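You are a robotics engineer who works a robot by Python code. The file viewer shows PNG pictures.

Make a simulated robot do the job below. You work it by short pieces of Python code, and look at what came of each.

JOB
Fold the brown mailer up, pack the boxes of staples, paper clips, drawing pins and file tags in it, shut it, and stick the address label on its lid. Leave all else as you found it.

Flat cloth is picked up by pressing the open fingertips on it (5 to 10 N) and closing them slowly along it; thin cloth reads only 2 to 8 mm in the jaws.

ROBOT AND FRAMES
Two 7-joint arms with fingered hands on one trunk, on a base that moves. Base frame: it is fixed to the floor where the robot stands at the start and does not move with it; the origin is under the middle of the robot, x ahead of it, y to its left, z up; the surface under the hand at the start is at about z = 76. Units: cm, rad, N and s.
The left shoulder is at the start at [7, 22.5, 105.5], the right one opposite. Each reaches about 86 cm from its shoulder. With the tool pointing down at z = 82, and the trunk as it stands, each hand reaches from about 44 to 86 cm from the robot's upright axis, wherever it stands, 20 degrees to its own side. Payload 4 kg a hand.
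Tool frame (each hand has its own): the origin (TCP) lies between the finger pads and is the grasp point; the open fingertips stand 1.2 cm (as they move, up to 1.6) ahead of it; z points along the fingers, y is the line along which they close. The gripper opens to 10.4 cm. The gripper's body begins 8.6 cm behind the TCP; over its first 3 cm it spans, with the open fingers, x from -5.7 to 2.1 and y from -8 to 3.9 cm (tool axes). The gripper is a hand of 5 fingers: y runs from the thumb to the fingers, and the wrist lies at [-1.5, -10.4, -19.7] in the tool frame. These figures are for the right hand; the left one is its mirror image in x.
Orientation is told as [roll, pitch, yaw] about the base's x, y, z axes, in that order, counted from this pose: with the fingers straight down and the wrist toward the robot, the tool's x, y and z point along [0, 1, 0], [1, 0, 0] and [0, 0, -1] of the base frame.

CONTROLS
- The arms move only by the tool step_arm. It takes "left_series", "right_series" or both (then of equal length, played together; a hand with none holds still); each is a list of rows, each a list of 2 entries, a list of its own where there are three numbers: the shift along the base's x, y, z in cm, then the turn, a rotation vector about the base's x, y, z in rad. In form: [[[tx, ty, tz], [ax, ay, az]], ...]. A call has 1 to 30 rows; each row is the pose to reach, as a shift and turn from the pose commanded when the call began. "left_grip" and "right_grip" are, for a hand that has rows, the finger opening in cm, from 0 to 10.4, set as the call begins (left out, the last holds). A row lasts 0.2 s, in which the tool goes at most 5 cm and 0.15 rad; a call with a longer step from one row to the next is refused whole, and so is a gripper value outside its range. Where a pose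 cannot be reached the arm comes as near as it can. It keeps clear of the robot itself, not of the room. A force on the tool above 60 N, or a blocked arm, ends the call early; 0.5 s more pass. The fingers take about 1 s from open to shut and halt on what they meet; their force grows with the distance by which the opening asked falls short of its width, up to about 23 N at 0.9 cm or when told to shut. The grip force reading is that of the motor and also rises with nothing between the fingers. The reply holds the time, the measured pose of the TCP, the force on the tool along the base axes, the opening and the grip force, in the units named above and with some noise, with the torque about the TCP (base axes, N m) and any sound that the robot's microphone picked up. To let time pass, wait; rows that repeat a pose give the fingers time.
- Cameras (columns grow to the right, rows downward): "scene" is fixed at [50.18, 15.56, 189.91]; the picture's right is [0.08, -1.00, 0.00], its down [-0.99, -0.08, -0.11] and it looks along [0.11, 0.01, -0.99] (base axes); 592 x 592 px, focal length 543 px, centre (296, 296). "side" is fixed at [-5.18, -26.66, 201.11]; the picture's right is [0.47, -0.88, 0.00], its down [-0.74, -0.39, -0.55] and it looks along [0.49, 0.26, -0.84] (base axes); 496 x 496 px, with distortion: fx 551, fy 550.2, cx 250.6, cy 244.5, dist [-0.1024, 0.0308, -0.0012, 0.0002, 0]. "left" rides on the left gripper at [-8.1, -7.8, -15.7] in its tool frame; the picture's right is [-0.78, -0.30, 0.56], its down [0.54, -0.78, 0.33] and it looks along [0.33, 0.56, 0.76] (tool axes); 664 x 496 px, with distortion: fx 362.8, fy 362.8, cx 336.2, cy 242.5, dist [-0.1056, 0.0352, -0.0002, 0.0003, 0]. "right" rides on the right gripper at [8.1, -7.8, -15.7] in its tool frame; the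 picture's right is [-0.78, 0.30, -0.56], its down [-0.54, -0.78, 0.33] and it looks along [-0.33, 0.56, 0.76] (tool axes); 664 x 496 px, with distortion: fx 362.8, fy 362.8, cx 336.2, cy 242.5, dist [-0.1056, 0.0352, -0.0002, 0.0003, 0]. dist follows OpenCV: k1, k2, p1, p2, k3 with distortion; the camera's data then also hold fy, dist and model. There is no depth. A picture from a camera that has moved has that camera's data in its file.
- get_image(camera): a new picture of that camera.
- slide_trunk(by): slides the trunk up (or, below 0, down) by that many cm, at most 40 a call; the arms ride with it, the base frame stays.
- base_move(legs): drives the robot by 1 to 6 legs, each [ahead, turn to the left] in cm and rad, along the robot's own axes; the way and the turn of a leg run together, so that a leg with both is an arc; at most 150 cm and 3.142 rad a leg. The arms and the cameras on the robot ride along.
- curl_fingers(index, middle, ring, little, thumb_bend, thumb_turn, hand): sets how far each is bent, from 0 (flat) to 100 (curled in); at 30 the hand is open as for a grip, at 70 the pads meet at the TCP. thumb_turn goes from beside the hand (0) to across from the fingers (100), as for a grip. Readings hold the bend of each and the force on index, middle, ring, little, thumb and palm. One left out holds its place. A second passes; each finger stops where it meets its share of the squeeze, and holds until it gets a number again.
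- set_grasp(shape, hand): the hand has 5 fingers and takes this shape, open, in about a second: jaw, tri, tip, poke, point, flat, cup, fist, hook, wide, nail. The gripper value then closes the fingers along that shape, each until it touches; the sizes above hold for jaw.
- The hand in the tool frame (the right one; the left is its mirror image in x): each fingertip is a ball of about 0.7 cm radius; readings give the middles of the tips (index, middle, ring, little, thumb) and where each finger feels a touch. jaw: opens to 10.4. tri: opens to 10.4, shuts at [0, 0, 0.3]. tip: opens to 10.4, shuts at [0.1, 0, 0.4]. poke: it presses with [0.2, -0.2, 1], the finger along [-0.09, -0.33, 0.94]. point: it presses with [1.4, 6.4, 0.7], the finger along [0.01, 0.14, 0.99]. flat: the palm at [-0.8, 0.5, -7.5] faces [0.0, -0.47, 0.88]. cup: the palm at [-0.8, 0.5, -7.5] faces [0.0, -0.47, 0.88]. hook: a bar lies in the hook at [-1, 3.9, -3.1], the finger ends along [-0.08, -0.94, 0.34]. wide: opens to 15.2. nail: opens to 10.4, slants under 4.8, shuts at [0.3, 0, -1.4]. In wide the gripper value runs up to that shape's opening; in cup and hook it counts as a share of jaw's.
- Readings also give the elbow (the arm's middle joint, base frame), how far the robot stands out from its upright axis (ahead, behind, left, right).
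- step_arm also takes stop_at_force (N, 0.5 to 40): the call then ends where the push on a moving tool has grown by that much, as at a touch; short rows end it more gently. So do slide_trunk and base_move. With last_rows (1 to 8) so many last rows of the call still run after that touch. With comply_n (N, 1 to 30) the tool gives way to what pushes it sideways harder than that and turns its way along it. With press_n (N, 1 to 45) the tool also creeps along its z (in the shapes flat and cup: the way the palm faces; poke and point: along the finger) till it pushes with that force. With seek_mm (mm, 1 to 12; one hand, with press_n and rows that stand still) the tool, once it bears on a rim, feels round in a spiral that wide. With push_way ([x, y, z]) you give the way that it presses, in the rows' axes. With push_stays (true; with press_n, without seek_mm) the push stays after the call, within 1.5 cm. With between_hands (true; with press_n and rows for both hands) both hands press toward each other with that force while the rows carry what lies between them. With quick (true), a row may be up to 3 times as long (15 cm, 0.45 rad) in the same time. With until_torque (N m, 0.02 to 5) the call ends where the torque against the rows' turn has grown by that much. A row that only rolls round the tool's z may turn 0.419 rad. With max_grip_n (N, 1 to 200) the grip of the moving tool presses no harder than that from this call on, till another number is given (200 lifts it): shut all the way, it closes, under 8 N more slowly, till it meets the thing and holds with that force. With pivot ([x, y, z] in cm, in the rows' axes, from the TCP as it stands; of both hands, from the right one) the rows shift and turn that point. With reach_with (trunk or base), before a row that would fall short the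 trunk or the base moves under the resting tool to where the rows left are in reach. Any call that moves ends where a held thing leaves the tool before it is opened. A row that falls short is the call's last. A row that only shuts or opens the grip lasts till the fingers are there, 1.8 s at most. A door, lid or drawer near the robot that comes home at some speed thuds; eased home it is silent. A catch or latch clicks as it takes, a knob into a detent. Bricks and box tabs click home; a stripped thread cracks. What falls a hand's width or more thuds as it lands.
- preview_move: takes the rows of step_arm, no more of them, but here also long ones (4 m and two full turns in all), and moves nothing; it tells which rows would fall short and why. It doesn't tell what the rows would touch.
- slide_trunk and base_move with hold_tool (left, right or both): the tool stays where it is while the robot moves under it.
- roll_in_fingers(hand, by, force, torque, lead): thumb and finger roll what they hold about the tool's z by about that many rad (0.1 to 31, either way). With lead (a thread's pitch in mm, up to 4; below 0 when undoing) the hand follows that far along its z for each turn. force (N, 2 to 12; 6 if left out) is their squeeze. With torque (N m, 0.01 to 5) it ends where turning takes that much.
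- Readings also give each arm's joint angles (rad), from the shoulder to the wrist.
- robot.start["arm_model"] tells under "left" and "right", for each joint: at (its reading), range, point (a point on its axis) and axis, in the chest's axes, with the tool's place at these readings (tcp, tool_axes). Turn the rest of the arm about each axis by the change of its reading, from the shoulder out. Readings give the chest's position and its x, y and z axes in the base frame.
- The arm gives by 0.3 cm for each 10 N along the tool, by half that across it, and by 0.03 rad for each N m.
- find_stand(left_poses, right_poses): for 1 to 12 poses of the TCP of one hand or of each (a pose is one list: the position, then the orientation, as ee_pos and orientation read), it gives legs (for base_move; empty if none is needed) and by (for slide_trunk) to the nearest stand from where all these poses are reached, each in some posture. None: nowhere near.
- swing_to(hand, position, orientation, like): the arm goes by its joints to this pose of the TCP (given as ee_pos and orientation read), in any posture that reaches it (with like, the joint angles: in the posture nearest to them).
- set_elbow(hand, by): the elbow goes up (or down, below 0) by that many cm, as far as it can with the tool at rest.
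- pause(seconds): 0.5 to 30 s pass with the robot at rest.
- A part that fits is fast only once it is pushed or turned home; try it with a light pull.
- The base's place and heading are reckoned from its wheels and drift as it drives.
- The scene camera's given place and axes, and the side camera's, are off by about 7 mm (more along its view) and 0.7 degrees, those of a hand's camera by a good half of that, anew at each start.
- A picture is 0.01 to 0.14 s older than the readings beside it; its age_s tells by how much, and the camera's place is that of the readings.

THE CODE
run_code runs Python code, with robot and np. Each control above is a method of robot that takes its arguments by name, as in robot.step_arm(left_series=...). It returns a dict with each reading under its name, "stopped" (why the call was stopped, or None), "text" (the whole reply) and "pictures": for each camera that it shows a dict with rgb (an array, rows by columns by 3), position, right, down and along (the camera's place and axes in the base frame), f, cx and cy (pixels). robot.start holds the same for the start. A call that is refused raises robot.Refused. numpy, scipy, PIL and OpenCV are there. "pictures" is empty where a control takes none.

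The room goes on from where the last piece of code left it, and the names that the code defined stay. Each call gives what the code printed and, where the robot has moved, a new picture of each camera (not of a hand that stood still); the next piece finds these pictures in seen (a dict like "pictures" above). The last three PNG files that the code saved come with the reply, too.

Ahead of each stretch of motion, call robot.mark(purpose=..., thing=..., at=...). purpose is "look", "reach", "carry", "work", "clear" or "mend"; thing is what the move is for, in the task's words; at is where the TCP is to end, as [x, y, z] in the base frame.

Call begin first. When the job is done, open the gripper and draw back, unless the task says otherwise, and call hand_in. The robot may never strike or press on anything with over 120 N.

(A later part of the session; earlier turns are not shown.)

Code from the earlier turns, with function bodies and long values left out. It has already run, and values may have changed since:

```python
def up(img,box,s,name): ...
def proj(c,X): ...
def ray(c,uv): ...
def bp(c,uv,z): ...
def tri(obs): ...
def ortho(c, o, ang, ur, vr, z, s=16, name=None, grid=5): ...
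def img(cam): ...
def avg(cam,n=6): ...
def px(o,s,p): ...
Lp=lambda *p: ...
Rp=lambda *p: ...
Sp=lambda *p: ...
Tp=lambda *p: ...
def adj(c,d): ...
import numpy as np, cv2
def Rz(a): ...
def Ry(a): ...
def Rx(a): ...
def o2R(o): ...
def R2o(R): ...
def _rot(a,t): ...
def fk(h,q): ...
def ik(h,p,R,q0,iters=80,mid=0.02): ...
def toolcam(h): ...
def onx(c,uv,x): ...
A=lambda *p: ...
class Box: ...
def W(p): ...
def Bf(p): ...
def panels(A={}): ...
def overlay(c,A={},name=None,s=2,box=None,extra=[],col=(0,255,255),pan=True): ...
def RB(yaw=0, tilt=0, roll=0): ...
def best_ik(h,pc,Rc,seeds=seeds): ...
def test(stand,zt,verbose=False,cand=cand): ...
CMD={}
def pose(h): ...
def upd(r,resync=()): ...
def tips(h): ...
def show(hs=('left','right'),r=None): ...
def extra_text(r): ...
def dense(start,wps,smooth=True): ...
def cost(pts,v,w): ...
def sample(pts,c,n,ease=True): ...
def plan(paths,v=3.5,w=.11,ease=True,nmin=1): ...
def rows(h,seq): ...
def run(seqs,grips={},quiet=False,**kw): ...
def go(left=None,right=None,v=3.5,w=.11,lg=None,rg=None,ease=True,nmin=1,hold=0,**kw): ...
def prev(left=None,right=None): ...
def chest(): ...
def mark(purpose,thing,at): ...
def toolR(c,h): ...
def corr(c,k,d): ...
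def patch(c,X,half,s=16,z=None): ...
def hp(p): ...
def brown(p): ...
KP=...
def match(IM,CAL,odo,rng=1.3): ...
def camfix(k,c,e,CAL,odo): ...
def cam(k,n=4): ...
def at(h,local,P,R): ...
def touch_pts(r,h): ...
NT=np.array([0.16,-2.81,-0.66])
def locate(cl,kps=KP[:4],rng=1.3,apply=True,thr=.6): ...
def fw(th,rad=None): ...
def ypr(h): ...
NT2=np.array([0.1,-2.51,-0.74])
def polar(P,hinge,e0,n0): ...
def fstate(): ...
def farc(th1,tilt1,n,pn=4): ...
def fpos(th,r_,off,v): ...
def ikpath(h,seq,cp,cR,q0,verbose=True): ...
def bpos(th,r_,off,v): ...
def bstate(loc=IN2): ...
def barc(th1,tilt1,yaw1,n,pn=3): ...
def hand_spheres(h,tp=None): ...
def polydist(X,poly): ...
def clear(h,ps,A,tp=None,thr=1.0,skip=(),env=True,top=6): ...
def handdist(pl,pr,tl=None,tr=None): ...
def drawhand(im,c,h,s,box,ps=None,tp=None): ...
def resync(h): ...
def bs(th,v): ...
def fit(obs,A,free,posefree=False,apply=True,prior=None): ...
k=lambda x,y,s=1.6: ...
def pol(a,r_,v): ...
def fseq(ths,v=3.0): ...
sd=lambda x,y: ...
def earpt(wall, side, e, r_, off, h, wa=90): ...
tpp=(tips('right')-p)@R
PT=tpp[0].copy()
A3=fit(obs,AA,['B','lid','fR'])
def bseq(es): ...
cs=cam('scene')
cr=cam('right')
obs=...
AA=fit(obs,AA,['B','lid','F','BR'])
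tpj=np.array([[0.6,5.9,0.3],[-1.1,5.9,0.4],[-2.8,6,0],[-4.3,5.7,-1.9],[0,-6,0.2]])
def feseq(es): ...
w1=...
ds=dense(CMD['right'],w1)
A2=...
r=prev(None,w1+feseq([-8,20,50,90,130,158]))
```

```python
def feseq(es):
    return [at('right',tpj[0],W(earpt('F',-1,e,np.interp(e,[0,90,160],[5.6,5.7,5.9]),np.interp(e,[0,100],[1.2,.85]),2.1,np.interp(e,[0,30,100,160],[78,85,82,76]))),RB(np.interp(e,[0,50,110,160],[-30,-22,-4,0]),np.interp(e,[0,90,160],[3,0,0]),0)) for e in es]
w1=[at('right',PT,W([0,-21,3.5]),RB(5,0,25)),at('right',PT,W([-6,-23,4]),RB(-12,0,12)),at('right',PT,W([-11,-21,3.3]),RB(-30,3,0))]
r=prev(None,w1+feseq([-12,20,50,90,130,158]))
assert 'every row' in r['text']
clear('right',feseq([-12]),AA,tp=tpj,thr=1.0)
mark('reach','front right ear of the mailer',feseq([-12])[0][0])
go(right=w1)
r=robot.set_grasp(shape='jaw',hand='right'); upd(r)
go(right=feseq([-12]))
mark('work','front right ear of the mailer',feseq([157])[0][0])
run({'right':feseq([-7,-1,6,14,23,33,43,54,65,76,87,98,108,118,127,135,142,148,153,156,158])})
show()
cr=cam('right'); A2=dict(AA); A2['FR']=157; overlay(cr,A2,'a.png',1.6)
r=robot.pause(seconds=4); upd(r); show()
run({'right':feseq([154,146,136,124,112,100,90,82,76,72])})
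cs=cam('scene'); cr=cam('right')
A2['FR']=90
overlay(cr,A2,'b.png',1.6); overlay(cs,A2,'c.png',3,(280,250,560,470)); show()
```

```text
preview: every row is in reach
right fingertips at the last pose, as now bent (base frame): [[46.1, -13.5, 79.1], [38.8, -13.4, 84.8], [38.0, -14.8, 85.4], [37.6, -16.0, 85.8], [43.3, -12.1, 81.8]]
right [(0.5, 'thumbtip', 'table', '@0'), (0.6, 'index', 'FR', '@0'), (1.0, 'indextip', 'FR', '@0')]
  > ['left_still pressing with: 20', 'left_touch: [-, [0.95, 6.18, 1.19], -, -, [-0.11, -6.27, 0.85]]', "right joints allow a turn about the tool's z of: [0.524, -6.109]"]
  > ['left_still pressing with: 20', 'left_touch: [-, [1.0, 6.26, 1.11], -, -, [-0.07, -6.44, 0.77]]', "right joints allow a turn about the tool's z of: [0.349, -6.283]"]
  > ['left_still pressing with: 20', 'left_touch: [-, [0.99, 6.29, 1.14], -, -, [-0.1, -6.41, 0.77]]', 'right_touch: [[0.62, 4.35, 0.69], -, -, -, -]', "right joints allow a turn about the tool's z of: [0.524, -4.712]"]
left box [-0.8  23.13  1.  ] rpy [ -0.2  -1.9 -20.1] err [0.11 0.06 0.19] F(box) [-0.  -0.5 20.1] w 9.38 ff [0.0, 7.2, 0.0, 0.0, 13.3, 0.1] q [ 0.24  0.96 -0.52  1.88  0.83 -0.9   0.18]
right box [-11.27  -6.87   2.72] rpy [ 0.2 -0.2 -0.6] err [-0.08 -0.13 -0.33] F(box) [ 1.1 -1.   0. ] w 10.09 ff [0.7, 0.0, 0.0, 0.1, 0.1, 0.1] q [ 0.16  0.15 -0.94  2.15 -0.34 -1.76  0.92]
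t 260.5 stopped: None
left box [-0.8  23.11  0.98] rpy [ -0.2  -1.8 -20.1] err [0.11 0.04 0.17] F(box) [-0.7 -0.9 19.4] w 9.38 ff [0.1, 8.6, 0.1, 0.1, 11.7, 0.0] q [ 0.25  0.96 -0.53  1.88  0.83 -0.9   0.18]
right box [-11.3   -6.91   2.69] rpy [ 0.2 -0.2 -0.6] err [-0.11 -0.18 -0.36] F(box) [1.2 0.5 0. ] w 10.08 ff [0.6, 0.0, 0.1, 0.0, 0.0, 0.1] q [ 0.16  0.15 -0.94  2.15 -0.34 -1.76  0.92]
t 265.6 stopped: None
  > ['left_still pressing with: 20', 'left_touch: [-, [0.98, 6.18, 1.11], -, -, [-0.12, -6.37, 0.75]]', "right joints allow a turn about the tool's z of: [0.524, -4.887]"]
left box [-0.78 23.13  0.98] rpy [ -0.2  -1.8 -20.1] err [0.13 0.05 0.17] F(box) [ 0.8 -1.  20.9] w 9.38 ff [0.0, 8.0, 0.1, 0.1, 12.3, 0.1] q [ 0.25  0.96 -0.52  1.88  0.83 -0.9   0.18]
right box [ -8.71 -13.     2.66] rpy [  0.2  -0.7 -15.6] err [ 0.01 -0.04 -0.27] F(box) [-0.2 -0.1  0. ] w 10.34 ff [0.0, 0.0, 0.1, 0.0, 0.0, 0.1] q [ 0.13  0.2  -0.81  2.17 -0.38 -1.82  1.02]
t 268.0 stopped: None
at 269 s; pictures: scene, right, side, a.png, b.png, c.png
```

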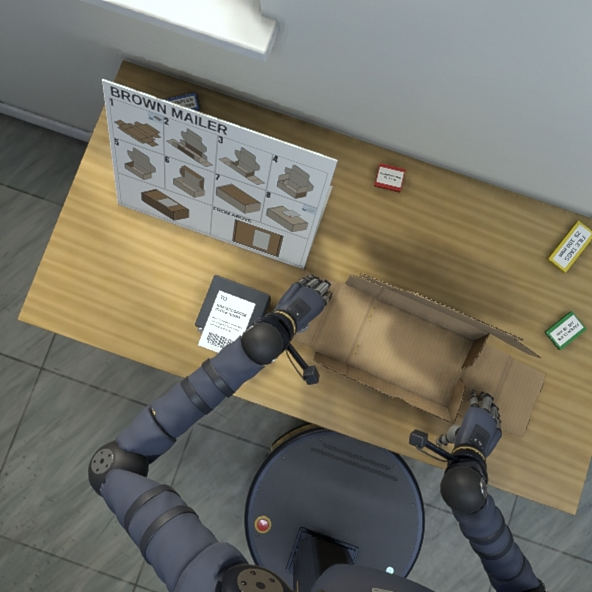

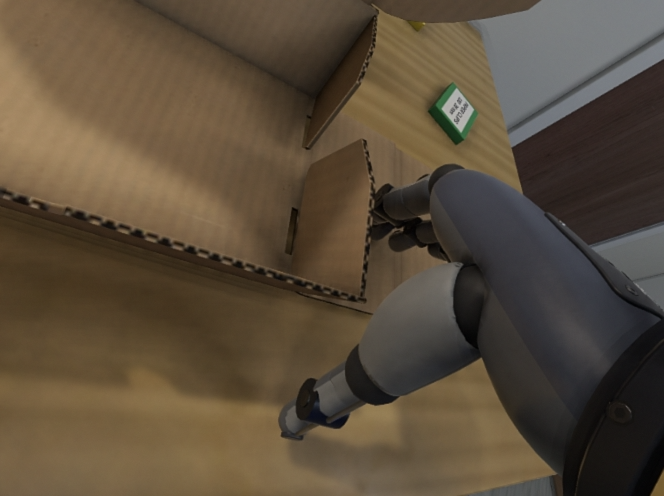

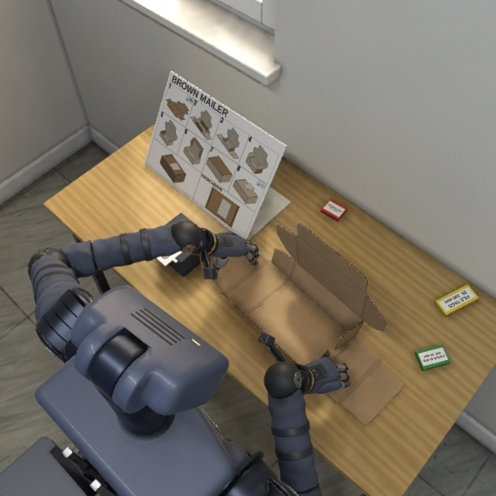

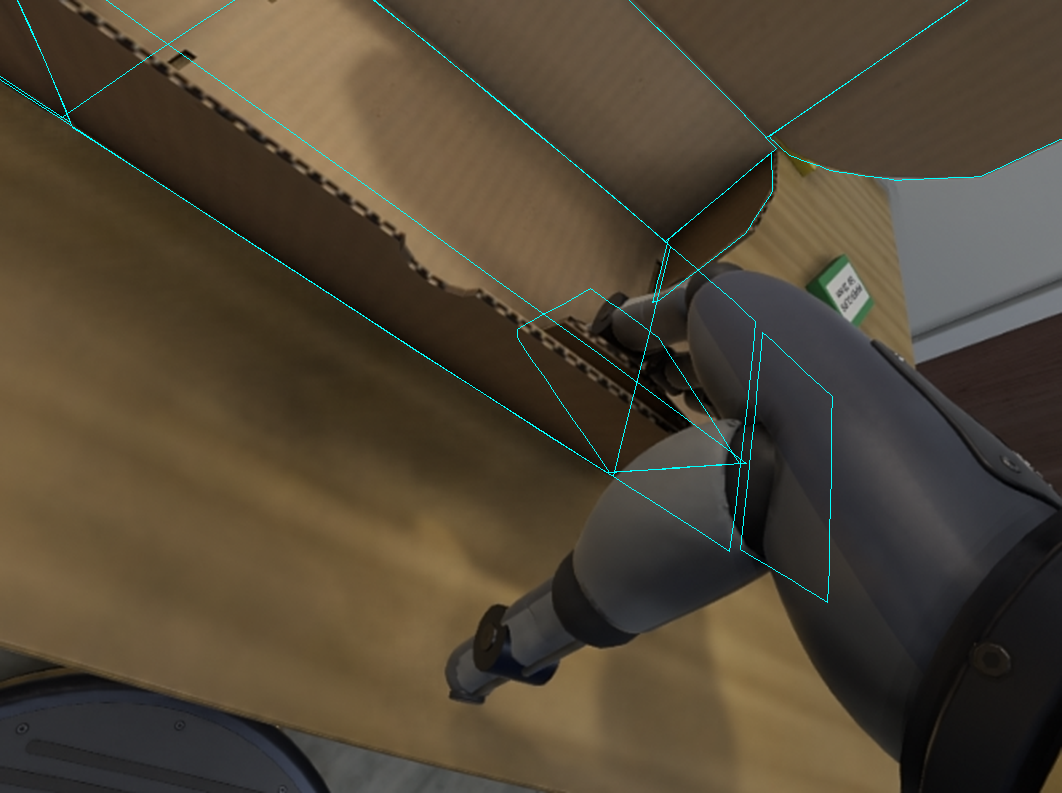

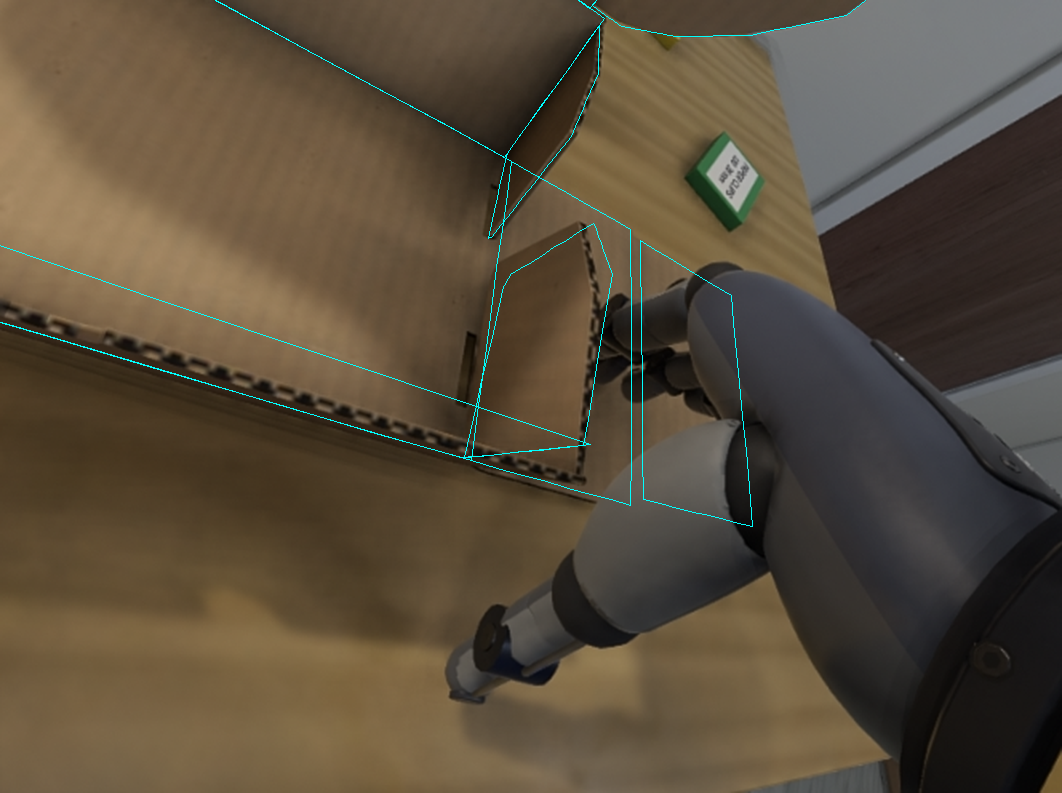

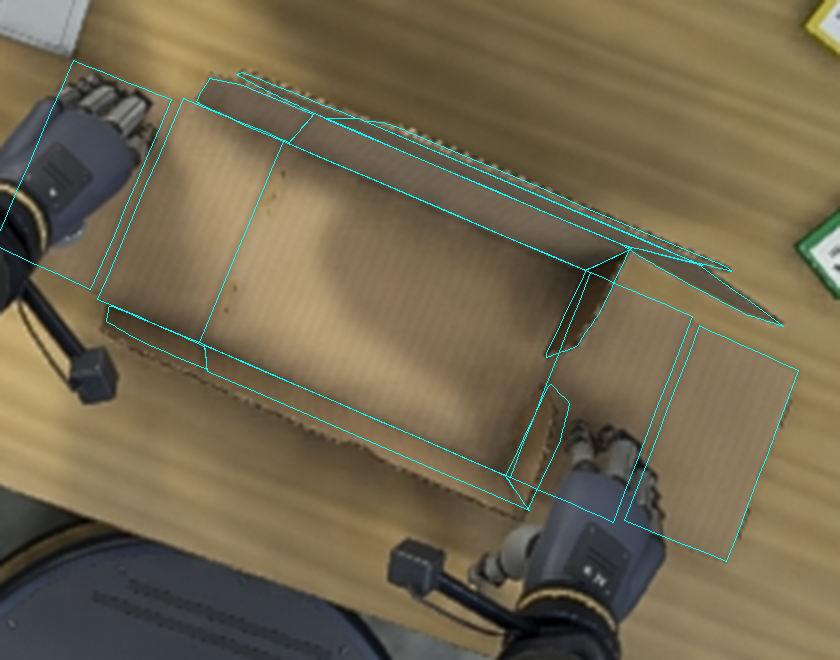

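```python
locate([cs,cr],KP[:4],True)
obs=[(cr,k(583,225),'FR',3),(cr,k(598,298),'FR',4),(cr,k(580,482),'FR',5),(cr,k(300,397),'F',(2,3)),(cr,k(150,350),'F',(2,3)),(cr,k(490,238),'BR',1),(cr,k(601,22),'BR',5),(cr,k(573,136),'BR',3),
     (cs,(280+730/3,250+272/3),'tk',2),(cs,(280+500/3,250+170/3),'tk',(3,4)),(cs,(280+782/3,250+325/3),'fR',5),(cs,(280+102/3,250+330/3),'FL',3)]
AA['FR']=92
AA=fit(obs,AA,['B','lid','F','BR','FR'])
tpjl=tpj*[-1,1,1]
for u in [-7.5,-7,-6.5,-6,-5.5]:
    hp=(W([u,4,1.0]),RB(-10,-3,0))
    A2=dict(AA); A2['F']=87
    print(u,end=' '); clear('left',[hp],A2,tp=tpjl,thr=1.2)
print(np.round(panels(AA)['fR'],1)); print(np.round(Bf(tips('right')),1) if False else [np.round(Bf(t),1) for t in tips('right')])
overlay(cr,AA,'a.png',1.6)
```

```text
too few [[ -4.2 -11. ]] [[ -4.075 -11.   ]]
{'B': 79.6, 'lid': 18.0, 'F': 70.8, 'BR': 96.6, 'FR': 97.0} pose  res(mm) [-0.1 -0.5  1.  -1.7 -0.9 -0.3 -0.2 -0.4  0.   0.  -0.5  1.1  0.1 -0.2
 -0.7 -1.6  0.5  0.6  0.4  0.2  0.6]
-7.5 left [(-0.5, 'middletip', 'base', '@0'), (-0.4, 'indextip', 'base', '@0'), (-0.1, 'middletip', 'table', '@0'), (-0.1, 'ringtip', 'base', '@0'), (-0.0, 'indextip', 'table', '@0'), (0.1, 'thenar', 'F', '@0'), (0.2, 'ringtip', 'table', '@0'), (0.6, 'thumbtip', 'table', '@0')]
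-7 left [(-0.5, 'middletip', 'base', '@0'), (-0.4, 'indextip', 'base', '@0'), (-0.3, 'thenar', 'F', '@0'), (-0.1, 'middletip', 'table', '@0'), (-0.1, 'ringtip', 'base', '@0'), (-0.0, 'indextip', 'table', '@0'), (0.2, 'ringtip', 'table', '@0'), (0.6, 'thumbtip', 'table', '@0')]
-6.5 left [(-0.7, 'thenar', 'F', '@0'), (-0.5, 'middletip', 'base', '@0'), (-0.4, 'indextip', 'base', '@0'), (-0.1, 'middletip', 'table', '@0'), (-0.1, 'ringtip', 'base', '@0'), (-0.0, 'indextip', 'table', '@0'), (0.2, 'ringtip', 'table', '@0'), (0.6, 'thumbtip', 'table', '@0')]
-6 left [(-0.9, 'thenar', 'F', '@0'), (-0.5, 'middletip', 'base', '@0'), (-0.4, 'indextip', 'base', '@0'), (-0.1, 'middletip', 'table', '@0'), (-0.1, 'ringtip', 'base', '@0'), (-0.0, 'indextip', 'table', '@0'), (0.2, 'ringtip', 'table', '@0'), (0.6, 'thumbtip', 'table', '@0'), (1.1, 'thumb', 'F', '@0')]
-5.5 left [(-1.0, 'thenar', 'F', '@0'), (-0.5, 'middletip', 'base', '@0'), (-0.4, 'indextip', 'base', '@0'), (-0.1, 'middletip', 'table', '@0'), (-0.1, 'ringtip', 'base', '@0'), (-0.0, 'indextip', 'table', '@0'), (0.2, 'ringtip', 'table', '@0'), (0.6, 'thumb', 'F', '@0'), (0.6, 'thumbtip', 'table', '@0')]
[[  9.1 -10.6   7.7]
 [  8.8 -11.9   7.9]
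 [  8.3 -13.8   9.1]
 [  7.7 -15.7  11.1]
 [  7.  -17.3  14. ]
 [  6.3 -17.3  19.1]
 [  7.2 -10.6  21.6]]
[array([ -2.9, -14. ,   2.4]), array([ -3.3, -15.7,   2.3]), array([ -3.7, -17.3,   2.7]), array([ -4.4, -18.7,   4.6]), array([-14.5, -11.4,   2.4])]
at 269 s; pictures: a.png
```

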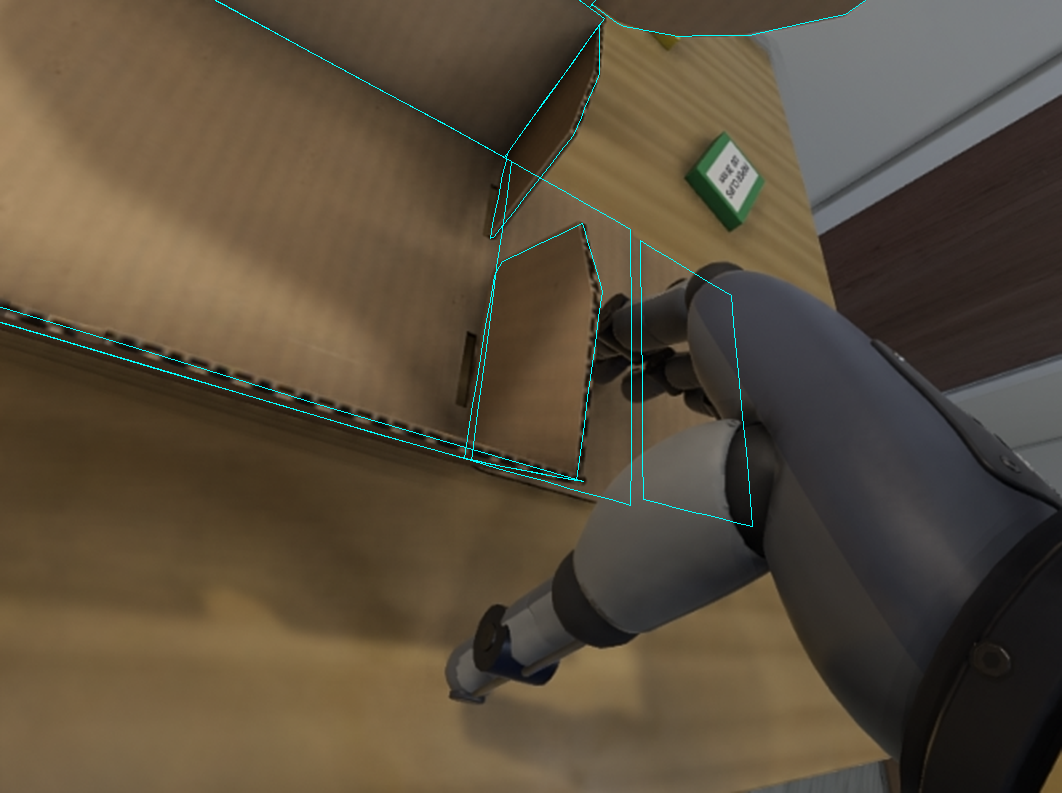

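```python
hr=(W([-7.5,-15.3,1.7]),RB(-12,-3,0))
clear('right',[(hr[0]-[0,0,.4],hr[1])],AA,tp=tpj,thr=1.2)
wl=[(W([-1.5,22.5,5.5]),RB(-19,1,0)),(W([-4.5,18,10.5]),RB(-16,0,0)),(W([-9,8,10.5]),RB(-11,-2,0)),(W([-10,4.3,6]),RB(-10,-3,0)),(W([-9.9,4,2.2]),RB(-10,-3,0)),(W([-9,4,1.85]),RB(-10,-3,0)),(W([-8.1,4,1.8]),RB(-10,-3,0))]
resync('left')
ds=dense(CMD['left'],wl[:5])
clear('left',ds[8:],AA,tp=tpjl,thr=1.0)
print(handdist(wl[3],hr,tpjl,tpj),handdist(wl[-1],hr,tpjl,tpj))
mark('reach','right side panel of the mailer, to hold it down',hr[0])
go(right=[hr])
go(right=[hr],hold=3,press_n=10,push_way=[0,0,-1],push_stays=True)
show()
mark('reach','base of the mailer, to hold it down',wl[-1][0])
resync('left')
go(left=wl)
show()
cs=cam('scene'); cr=cam('right'); cl=cam('left')
A2=dict(AA); A2['F']=83
overlay(cr,A2,'a.png',1.6); overlay(cl,A2,'b.png',1.6); overlay(cs,A2,'c.png',3,(280,250,560,470))
```

```text
right [(-0.2, 'middletip', 'R', '@0'), (-0.1, 'indextip', 'R', '@0'), (0.2, 'middletip', 'table', '@0'), (0.2, 'ringtip', 'R', '@0'), (0.3, 'indextip', 'table', '@0'), (0.5, 'ringtip', 'Ri', '@0'), (0.5, 'ringtip', 'table', '@0'), (0.9, 'thumbtip', 'table', '@0')]
left [(-0.2, 'thumbtip', 'Li', '@0'), (0.1, 'middletip', 'Li', '@0'), (0.2, 'indextip', 'Li', '@0'), (0.2, 'thumbtip', 'table', '@0'), (0.5, 'middletip', 'table', '@0'), (0.5, 'ringtip', 'Li', '@0'), (0.6, 'indextip', 'table', '@0'), (0.7, 'indextip', 'L', '@0'), (0.7, 'middletip', 'base', '@328'), (0.8, 'indextip', 'base', '@328'), (0.9, 'ringtip', 'table', '@0')]
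(3.5, 'camera', 'camera') (0.3, 'camera', 'camera')
  > ['left_still pressing with: 20', 'left_touch: [-, [1.02, 6.2, 1.08], -, -, [-0.16, -6.38, 0.84]]', 'right_touch: [-, [-1.11, 6.11, 1.12], -, -, -]', "right joints allow a turn about the tool's z of: [0.698, -4.712]"]
  > ['left_mean force: [0.34, -0.85, 19.29]', 'left_still pressing with: 20', 'left_touch: [-, [0.85, 6.22, 1.08], -, -, [-0.07, -6.35, 0.76]]', 'right_mean force: [-0.66, 1.37, 7.51]', 'right_still pressing with: 10', 'right_touch: [-, [-1.09, 6.16, 1.13], -, -, -]', "right joints allow a turn about the tool's z of: [0.698, -4.712]"]
left box [-0.84 23.13  0.98] rpy [ -0.1  -1.7 -20.1] err [-0.05 -0.01  0.63] F(box) [-0.6 -0.  19.2] w 9.38 ff [0.0, 7.4, 0.0, 0.1, 12.4, 0.0] q [ 0.25  0.96 -0.53  1.88  0.83 -0.9   0.18]
right box [ -7.53 -15.18   1.31] rpy [  0.3   1.6 -12.1] err [0. 0. 0.] F(box) [-0.5  1.  10.7] w 10.38 ff [0.1, 9.1, 0.0, 0.0, 0.1, 0.1] q [ 0.12  0.26 -0.72  2.16 -0.24 -1.73  0.96]
t 270.1 stopped: None
  > ['left_touch: [-, [1.13, 5.83, 1.22], -, -, -]', 'right_still pressing with: 10', 'right_touch: [-, [-1.02, 6.29, 1.11], -, -, -]', "left joints allow a turn about the tool's z of: [4.189, -1.047]"]
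left box [-8.32  4.15  1.48] rpy [ -0.4   3.3 -10. ] err [-0.22  0.15 -0.32] F(box) [-2.9 -0.1  7. ] w 10.12 ff [0.1, 6.3, 0.0, 0.0, 0.1, 0.1] q [ 0.33  0.57 -0.87  2.18  0.23 -1.47  0.79]
right box [ -7.5  -15.16   1.3 ] rpy [  0.1   1.5 -12.2] err [ 0.03  0.02 -0.01] F(box) [-3.8  0.2 10.4] w 10.38 ff [0.0, 10.2, 0.1, 0.1, 0.0, 0.1] q [ 0.12  0.26 -0.72  2.16 -0.24 -1.73  0.96]
t 272.9 stopped: None
at 273 s; pictures: scene, right, left, side, a.png, b.png, c.png
```

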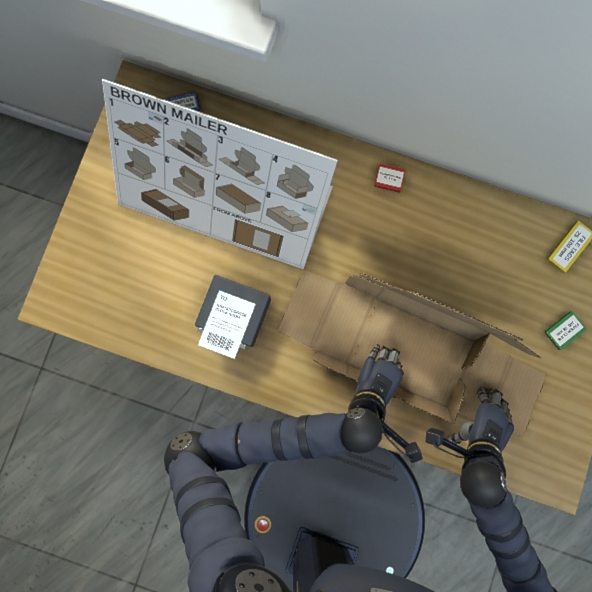

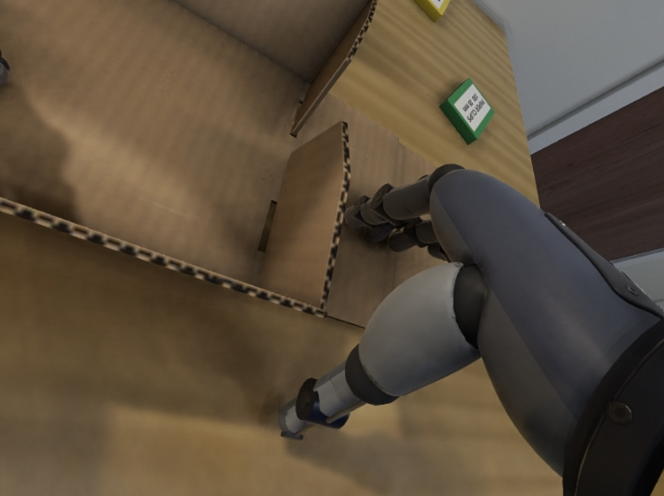

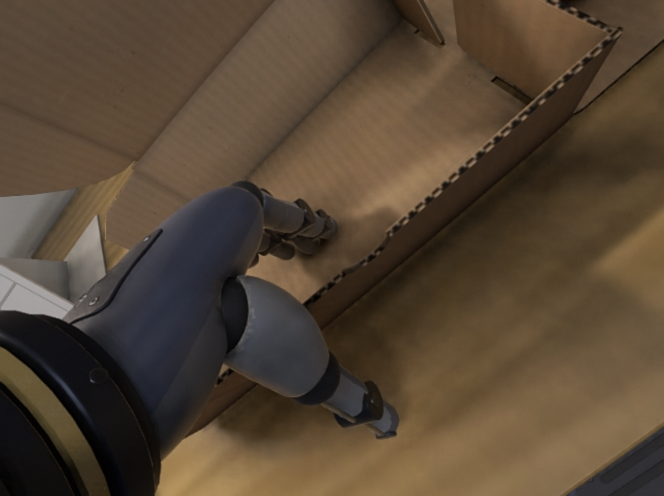

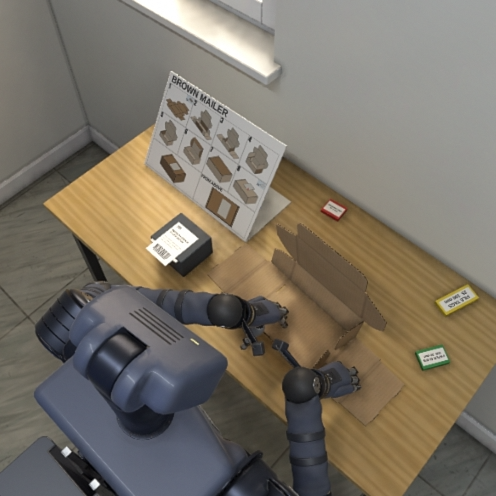

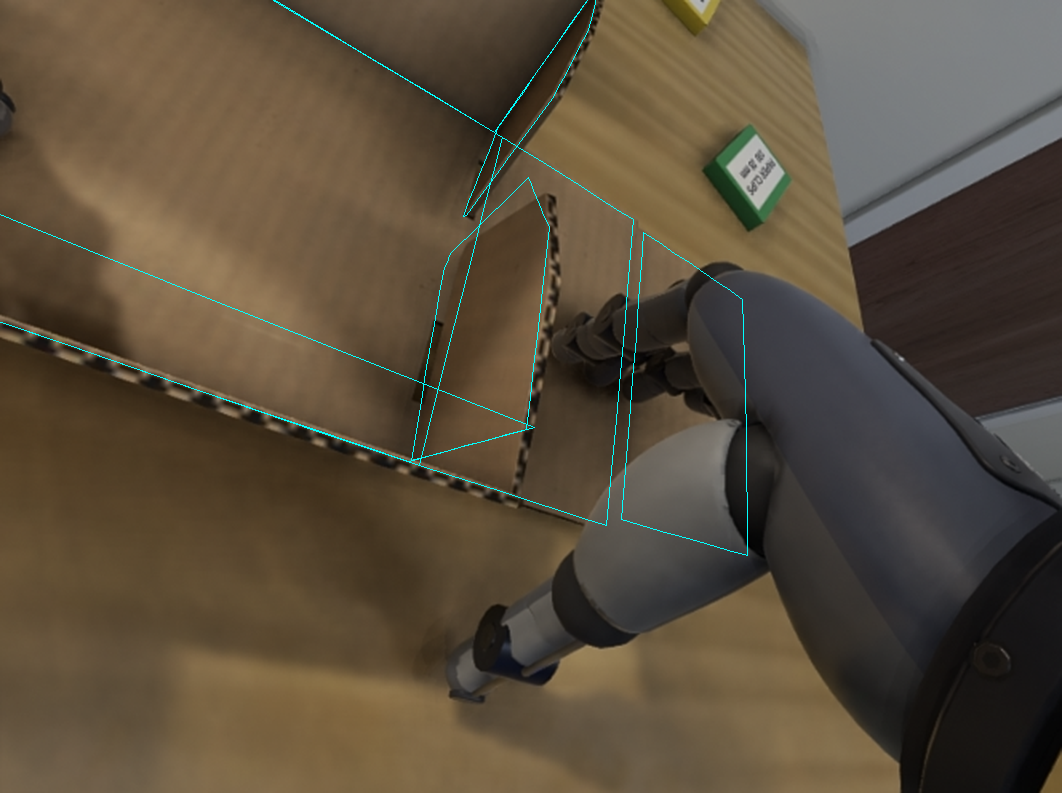

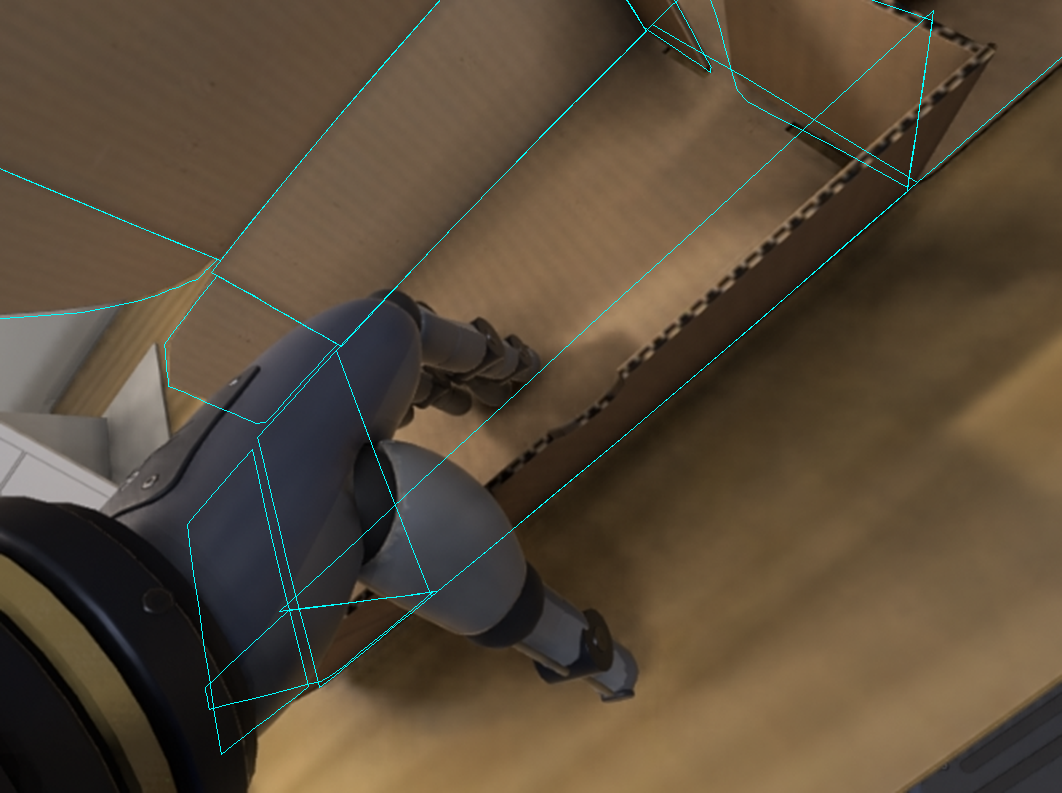

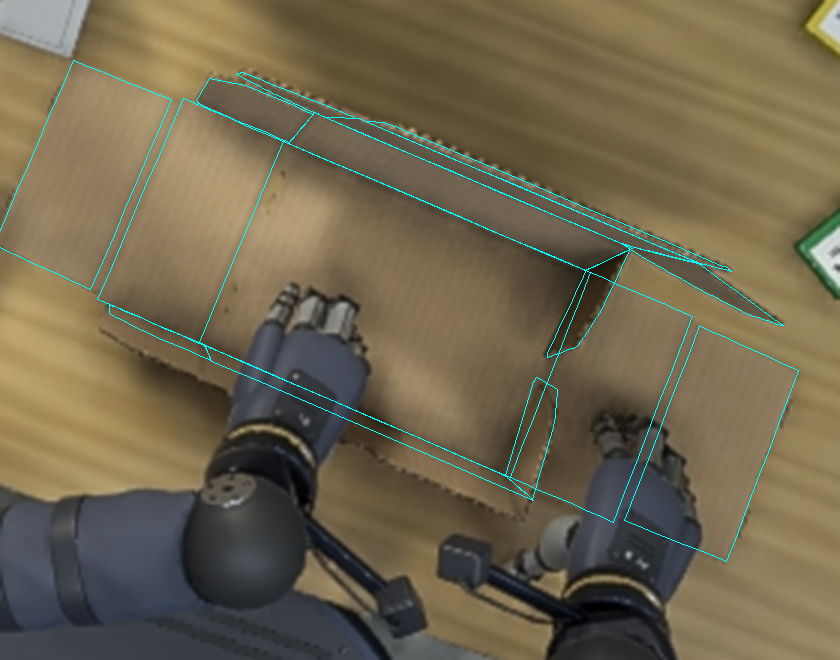

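```python
p,R=pose('left')
def onplane(c,uv,x0=0):
    d=R.T@ray(c,uv); o=R.T@(c['position']-p); t=(x0-o[0])/d[0]; return o+t*d, d/np.linalg.norm(d)
for nm,xy in dict(cmc=(385,505),mid=(450,550),mcp=(515,612),ip=(588,658),tip=(618,678),s1=(400,443),s2=(460,465),s3=(505,510),s4=(525,565),s5=(545,598),s6=(582,612),o1=(372,590),o2=(420,615),o3=(475,637),o4=(535,662)).items():
    q,d=onplane(cl,k(*xy)); print(nm,np.round(q,2),np.round(d,2))
obs=[(cl,k(992,48),'F',3),(cl,k(750,265),'F',(2,3)),(cr,k(300,430),'F',(2,3)),(cr,k(551,197),'FR',3)]
A2=fit(obs,AA,['F','FR'])
up(cl['rgb'],(180,240,440,470),4,'a.png')
```

```text
cmc [ 0.   -2.21 -8.18] [0.62 0.45 0.65]
mid [ 0.   -3.02 -6.26] [0.58 0.36 0.73]
mcp [ 0.   -4.46 -4.24] [0.53 0.24 0.81]
ip [ 0.   -5.69 -1.26] [0.47 0.14 0.87]
tip [ 0.   -6.32  0.15] [0.44 0.1  0.89]
s1 [ 0.   -0.26 -7.3 ] [0.55 0.53 0.64]
s2 [ 0.   -0.26 -4.99] [0.5  0.48 0.72]
s3 [ 0.   -1.35 -3.33] [0.48 0.4  0.78]
s4 [ 0.   -3.05 -3.12] [0.49 0.31 0.81]
s5 [ 0.   -3.98 -2.59] [0.49 0.25 0.84]
s6 [ 0.   -4.31 -0.71] [0.45 0.21 0.87]
o1 [ 0.   -4.24 -8.92] [0.68 0.33 0.65]
o2 [ 0.   -4.68 -7.71] [0.65 0.28 0.71]
o3 [ 0.   -5.12 -6.08] [0.59 0.23 0.77]
o4 [ 0.   -5.73 -3.97] [0.54 0.16 0.83]
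{'F': 71.7, 'FR': 95.3} pose  res(mm) [ 0.5 -0.2  0.   0.1  0.1 -0.2]
at 273 s; pictures: a.png
```

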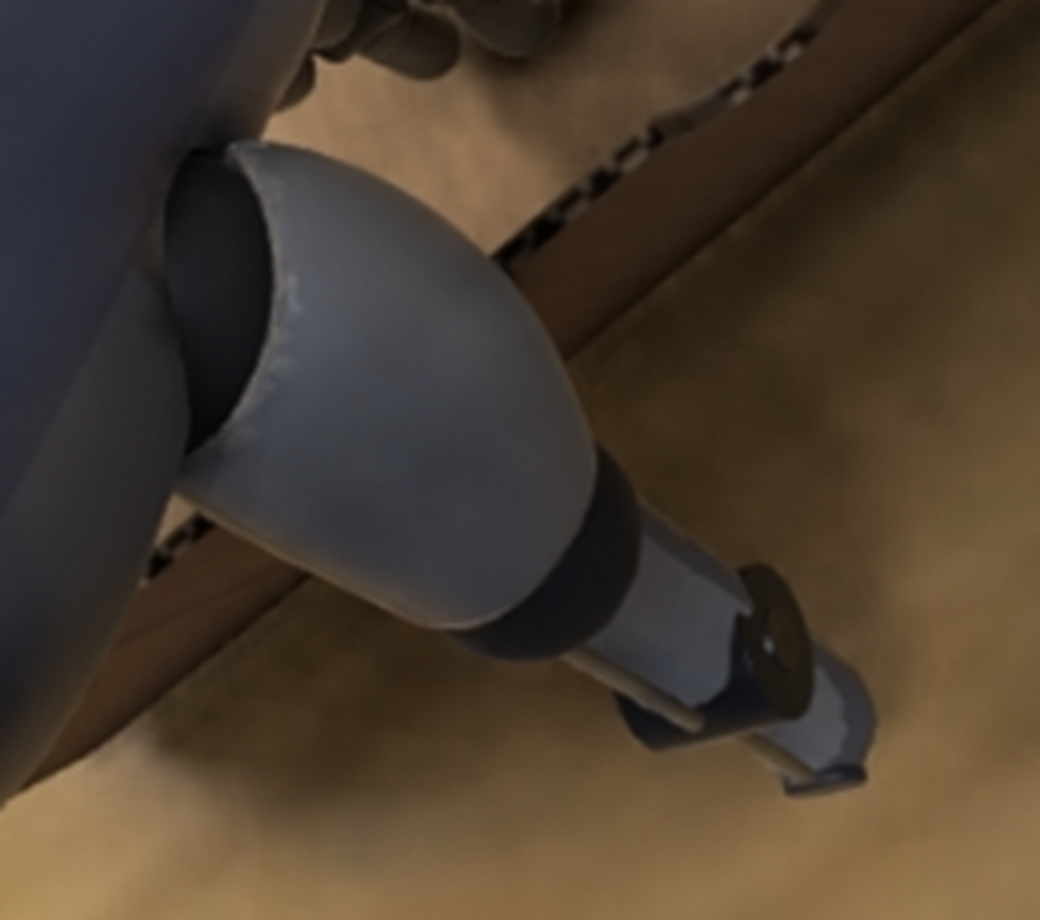

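```python
wl=[(W([-8.0,4.6,2.3]),RB(-10,-3,0)),(W([-7.3,6.3,2.25]),RB(-8,-3,0)),(W([-5.5,6.5,2.05]),RB(-8,-3,0))]
hd=[handdist(w,pose('right'),tpjl,tpj)[0] for w in wl]; print(hd, handdist(pose('left'),pose('right'),tpjl,tpj))
assert min(hd)>0.3
go(left=wl,v=1.0)
show()
cs=cam('scene'); cr=cam('right'); cl=cam('left')
A2=dict(AA); A2['F']=85
overlay(cr,A2,'a.png',1.6); overlay(cl,A2,'b.png',1.6)
```

```text
[0.2, 0.6, 0.1] (0.1, 'camera', 'camera')
Traceback (most recent call last):
  File "code81", line 3, in <module>
    assert min(hd)>0.3
           ^^^^^^^^^^^
AssertionError
at 273 s; pictures: none, as the robot has not moved
```

```python
wl=[(W([-8.1,5.0,2.3]),RB(-13,-3,0)),(W([-7.3,6.5,2.25]),RB(-19,-3,0)),(W([-5.6,6.8,2.05]),RB(-22,-3,0))]
hd=[handdist(w,pose('right'),tpjl,tpj)[0] for w in wl]; print(hd)
assert min(hd)>0.6
clear('left',wl,AA,tp=tpjl,thr=1.0)
go(left=wl,v=1.2)
show()
cs=cam('scene'); cr=cam('right'); cl=cam('left')
A2=dict(AA); A2['F']=85
overlay(cr,A2,'a.png',1.6); overlay(cl,A2,'b.png',1.6)
```

```text
[1.1, 2.9, 3.0]
left [(-0.9, 'thumb', 'F', '@2'), (-0.8, 'thenar', 'F', '@2'), (0.3, 'thumbtip', 'F', '@2'), (0.5, 'middletip', 'base', '@2'), (0.6, 'indextip', 'base', '@2'), (0.9, 'middletip', 'table', '@2'), (0.9, 'ringtip', 'base', '@2')]
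  > ['left_touch: [-, [1.03, 6.01, 1.25], -, -, [-0.12, -2.88, -5.76]]', 'right_still pressing with: 10', 'right_touch: [-, [-0.96, 6.28, 1.13], -, -, -]', "left joints allow a turn about the tool's z of: [3.84, -1.396]"]
left box [-5.87  6.82  1.57] rpy [ -0.3   3.7 -21.7] err [-0.27  0.02 -0.48] F(box) [-1.2 -0.3  2.7] w 10.1 ff [0.1, 1.9, 0.1, 0.1, 0.8, 0.1] q [ 0.41  0.69 -0.85  2.11  0.47 -1.28  0.57]
right box [ -7.37 -15.14   1.37] rpy [  0.1   1.5 -12.2] err [0.16 0.03 0.06] F(box) [-3.9  0.2  9.4] w 10.38 ff [0.1, 9.4, 0.1, 0.0, 0.0, 0.0] q [ 0.12  0.26 -0.72  2.16 -0.24 -1.73  0.96]
t 274.2 stopped: None
at 274 s; pictures: scene, left, side, a.png, b.png
```

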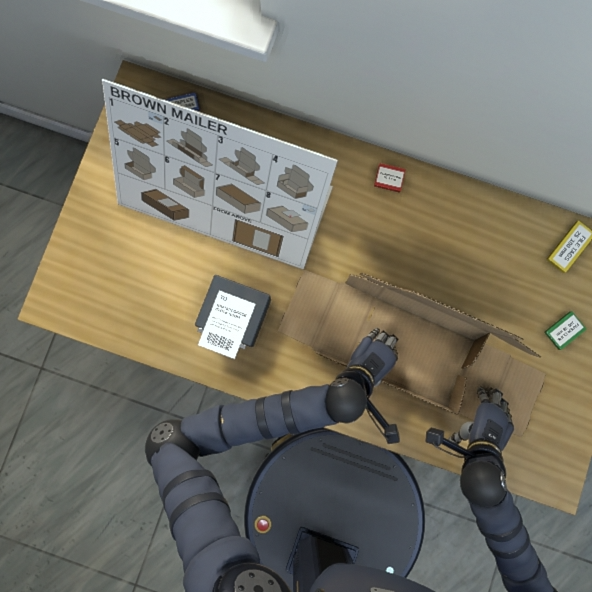

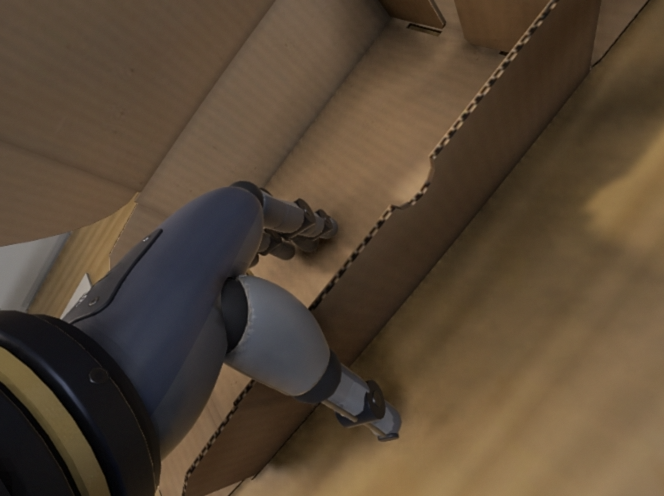

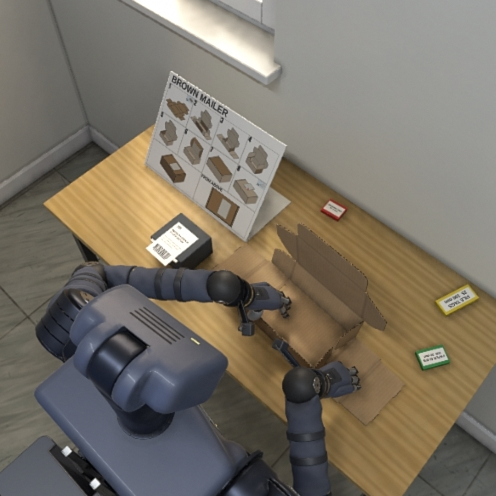

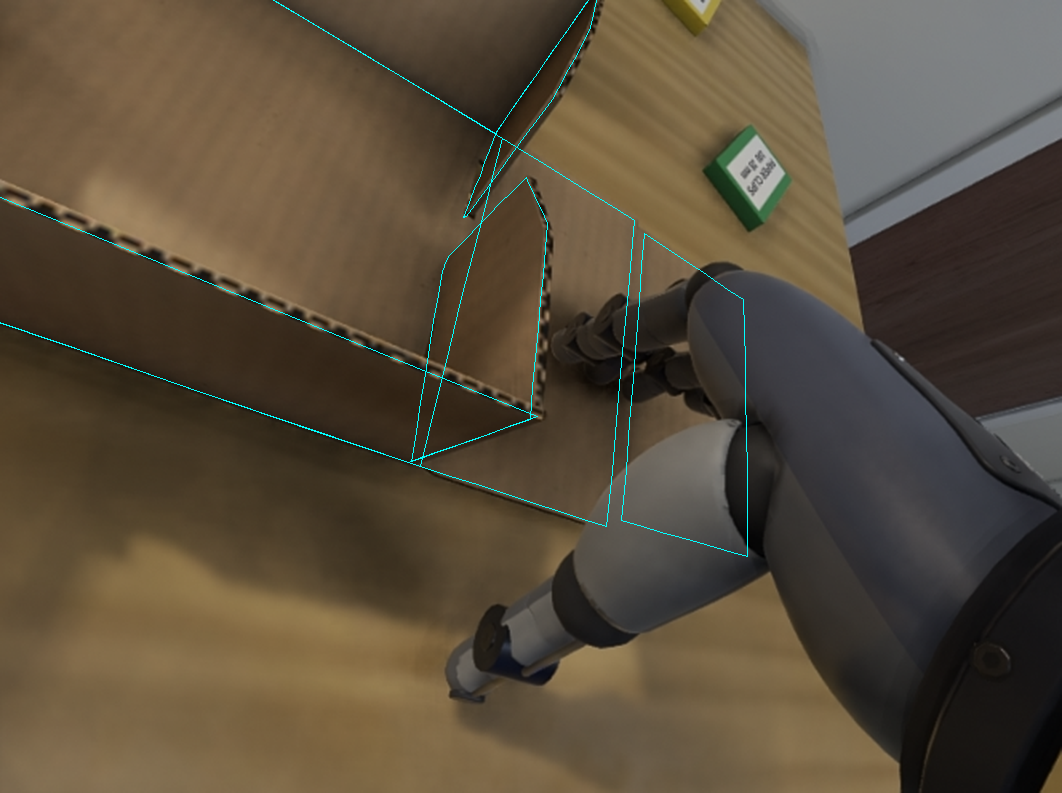

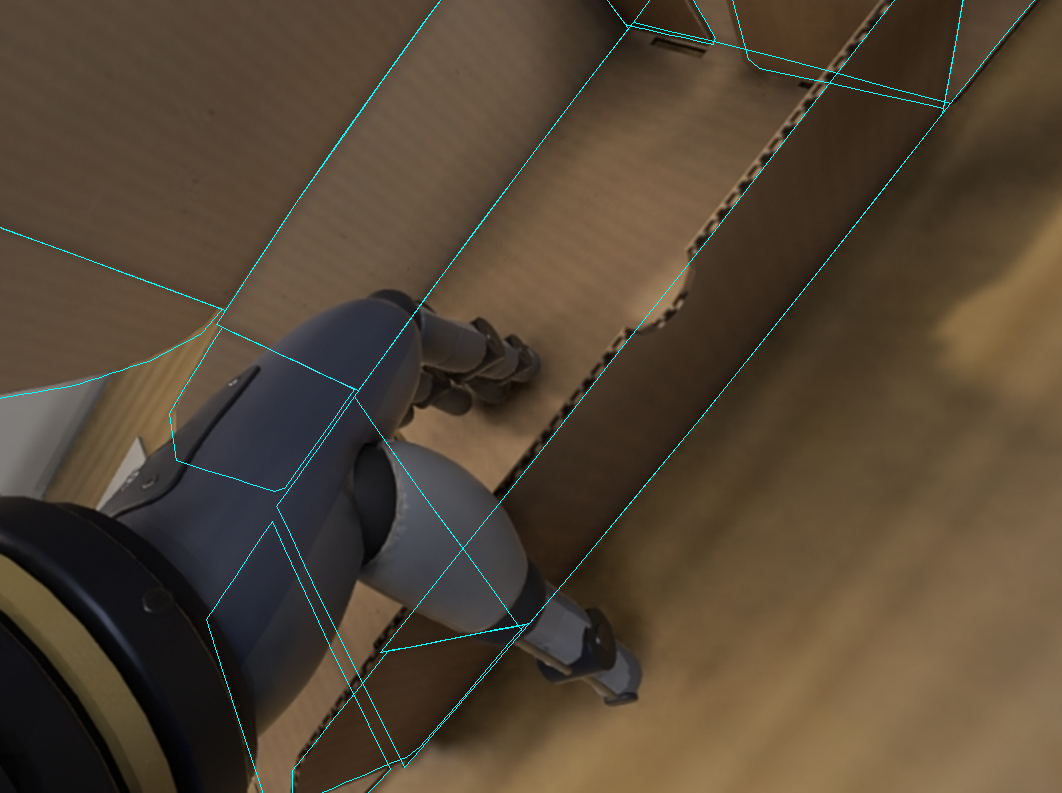

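```python
AA['F']=87; AA['FR']=95
mark('work','base of the mailer, to hold it down',pose('left')[0])
go(left=[CMD['left']],hold=4,press_n=20,push_way=[0,0,-1],push_stays=True)
show()
Rn=RB(90,8,0)
pn=at('right',NT,W([-0.5,-28.7,0.5]),Rn)
resync('right')
w1=[(W([-7,-17,5]),RB(-5,-2,0)),(W([-4,-22.5,6]),RB(40,3,0)),(pn[0]+[0,0,3.5],Rn)]
ds=dense(CMD['right'],w1)
clear('right',ds[10:],AA,tp=tpj,thr=0.8)
hd=min(handdist(pose('left'),w,tpjl,tpj)[0] for w in ds[::10]); print(hd)
r=prev(None,w1+[pn]); assert 'every row' in r['text'] and hd>1
mark('reach','right side panel of the mailer',pn[0])
go(right=w1,w=0.13)
r=robot.set_grasp(shape='nail',hand='right'); upd(r)
go(right=[pn],rg=4.4,v=1.2)
show()
cs=cam('scene'); cr=cam('right'); cl=cam('left')
p,R=pose('right'); print(np.round((tips('right')-p)@R,2), Bf(p+R@NT))
overlay(cr,AA,'a.png',1.6,extra=[p+R@NT2]); overlay(cl,AA,'b.png',1.6)
```

```text
> ['left_mean force: [-3.54, 2.98, 14.75]', 'left_still pressing with: 20', 'left_touch: [-, [1.03, 5.87, 1.19], -, -, -]', 'right_mean force: [-2.33, 1.15, 9.22]', 'right_still pressing with: 10', 'right_touch: [-, [-1.0, 6.33, 1.14], -, -, -]', "left joints allow a turn about the tool's z of: [3.665, -1.396]"]
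left box [-5.68  6.86  1.25] rpy [ -0.1   1.3 -22.1] err [0. 0. 0.] F(box) [-7.1  2.9 20. ] w 9.69 ff [0.1, 20.6, 0.1, 0.1, 0.1, 0.1] q [ 0.39  0.7  -0.85  2.1   0.44 -1.23  0.56]
right box [ -7.47 -15.13   1.29] rpy [  0.2   1.4 -12.1] err [ 0.06  0.05 -0.02] F(box) [-0.9 -0.1  8.9] w 10.38 ff [0.0, 9.1, 0.1, 0.0, 0.1, 0.0] q [ 0.12  0.26 -0.72  2.15 -0.25 -1.73  0.96]
t 275.7 stopped: None
right [(0.4, 'middletip', 'R', '@0'), (0.6, 'indextip', 'R', '@0')]
3.6
preview: every row is in reach
right fingertips at the last pose, as now bent (base frame): [[45.2, -28.8, 76.7], [46.8, -29.2, 76.6], [48.4, -29.8, 77.0], [49.7, -30.8, 78.9], [41.9, -40.1, 75.3]]
  > ['left_still pressing with: 20', 'left_touch: [-, [1.0, 6.13, 1.18], -, -, [-0.59, -2.73, -6.34]]', "right joints allow a turn about the tool's z of: [2.793, -2.443]"]
  > ['left_still pressing with: 20', 'left_touch: [-, [0.94, 6.12, 1.2], -, -, [-0.61, -2.47, -6.43]]', "right joints allow a turn about the tool's z of: [2.967, -2.269]"]
left box [-5.09  6.55  1.15] rpy [  0.1   0.1 -22.3] err [ 0.59 -0.32 -0.1 ] F(box) [ 6.9 -2.3 21.3] w 10.16 ff [0.0, 20.7, 0.1, 0.1, 0.4, 0.0] q [ 0.38  0.7  -0.84  2.1   0.43 -1.2   0.56]
right box [ -0.18 -25.92   0.12] rpy [-0.3 -7.3 90.1] err [ 0.16 -0.09 -0.12] F(box) [-0.4  0.9 -0.1] w 4.99 ff [0.0, 0.1, 0.1, 0.0, 0.1, 0.1] q [ 0.44  0.77 -0.56  1.57  1.57 -1.27 -1.22]
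t 282.2 stopped: None
[[ 0.03  3.13 -1.33]
 [-0.88 -0.42 -4.81]
 [-2.5  -0.65 -5.51]
 [-3.64 -0.83 -6.23]
 [ 0.12 -3.21 -1.4 ]] [ -0.34137501 -28.79118835   0.4149381 ]
Traceback (most recent call last):
  File "code83", line 20, in <module>
    overlay(cr,AA,'a.png',1.6,extra=[p+R@NT2]); overlay(cl,AA,'b.png',1.6)
    ~~~~~~~^^^^^^^^^^^^^^^^^^^^^^^^^^^^^^^^^^^
ValueError: operands could not be broadcast together with shapes (2,8) (3,)
at 282 s; pictures: scene, right, left, side
```

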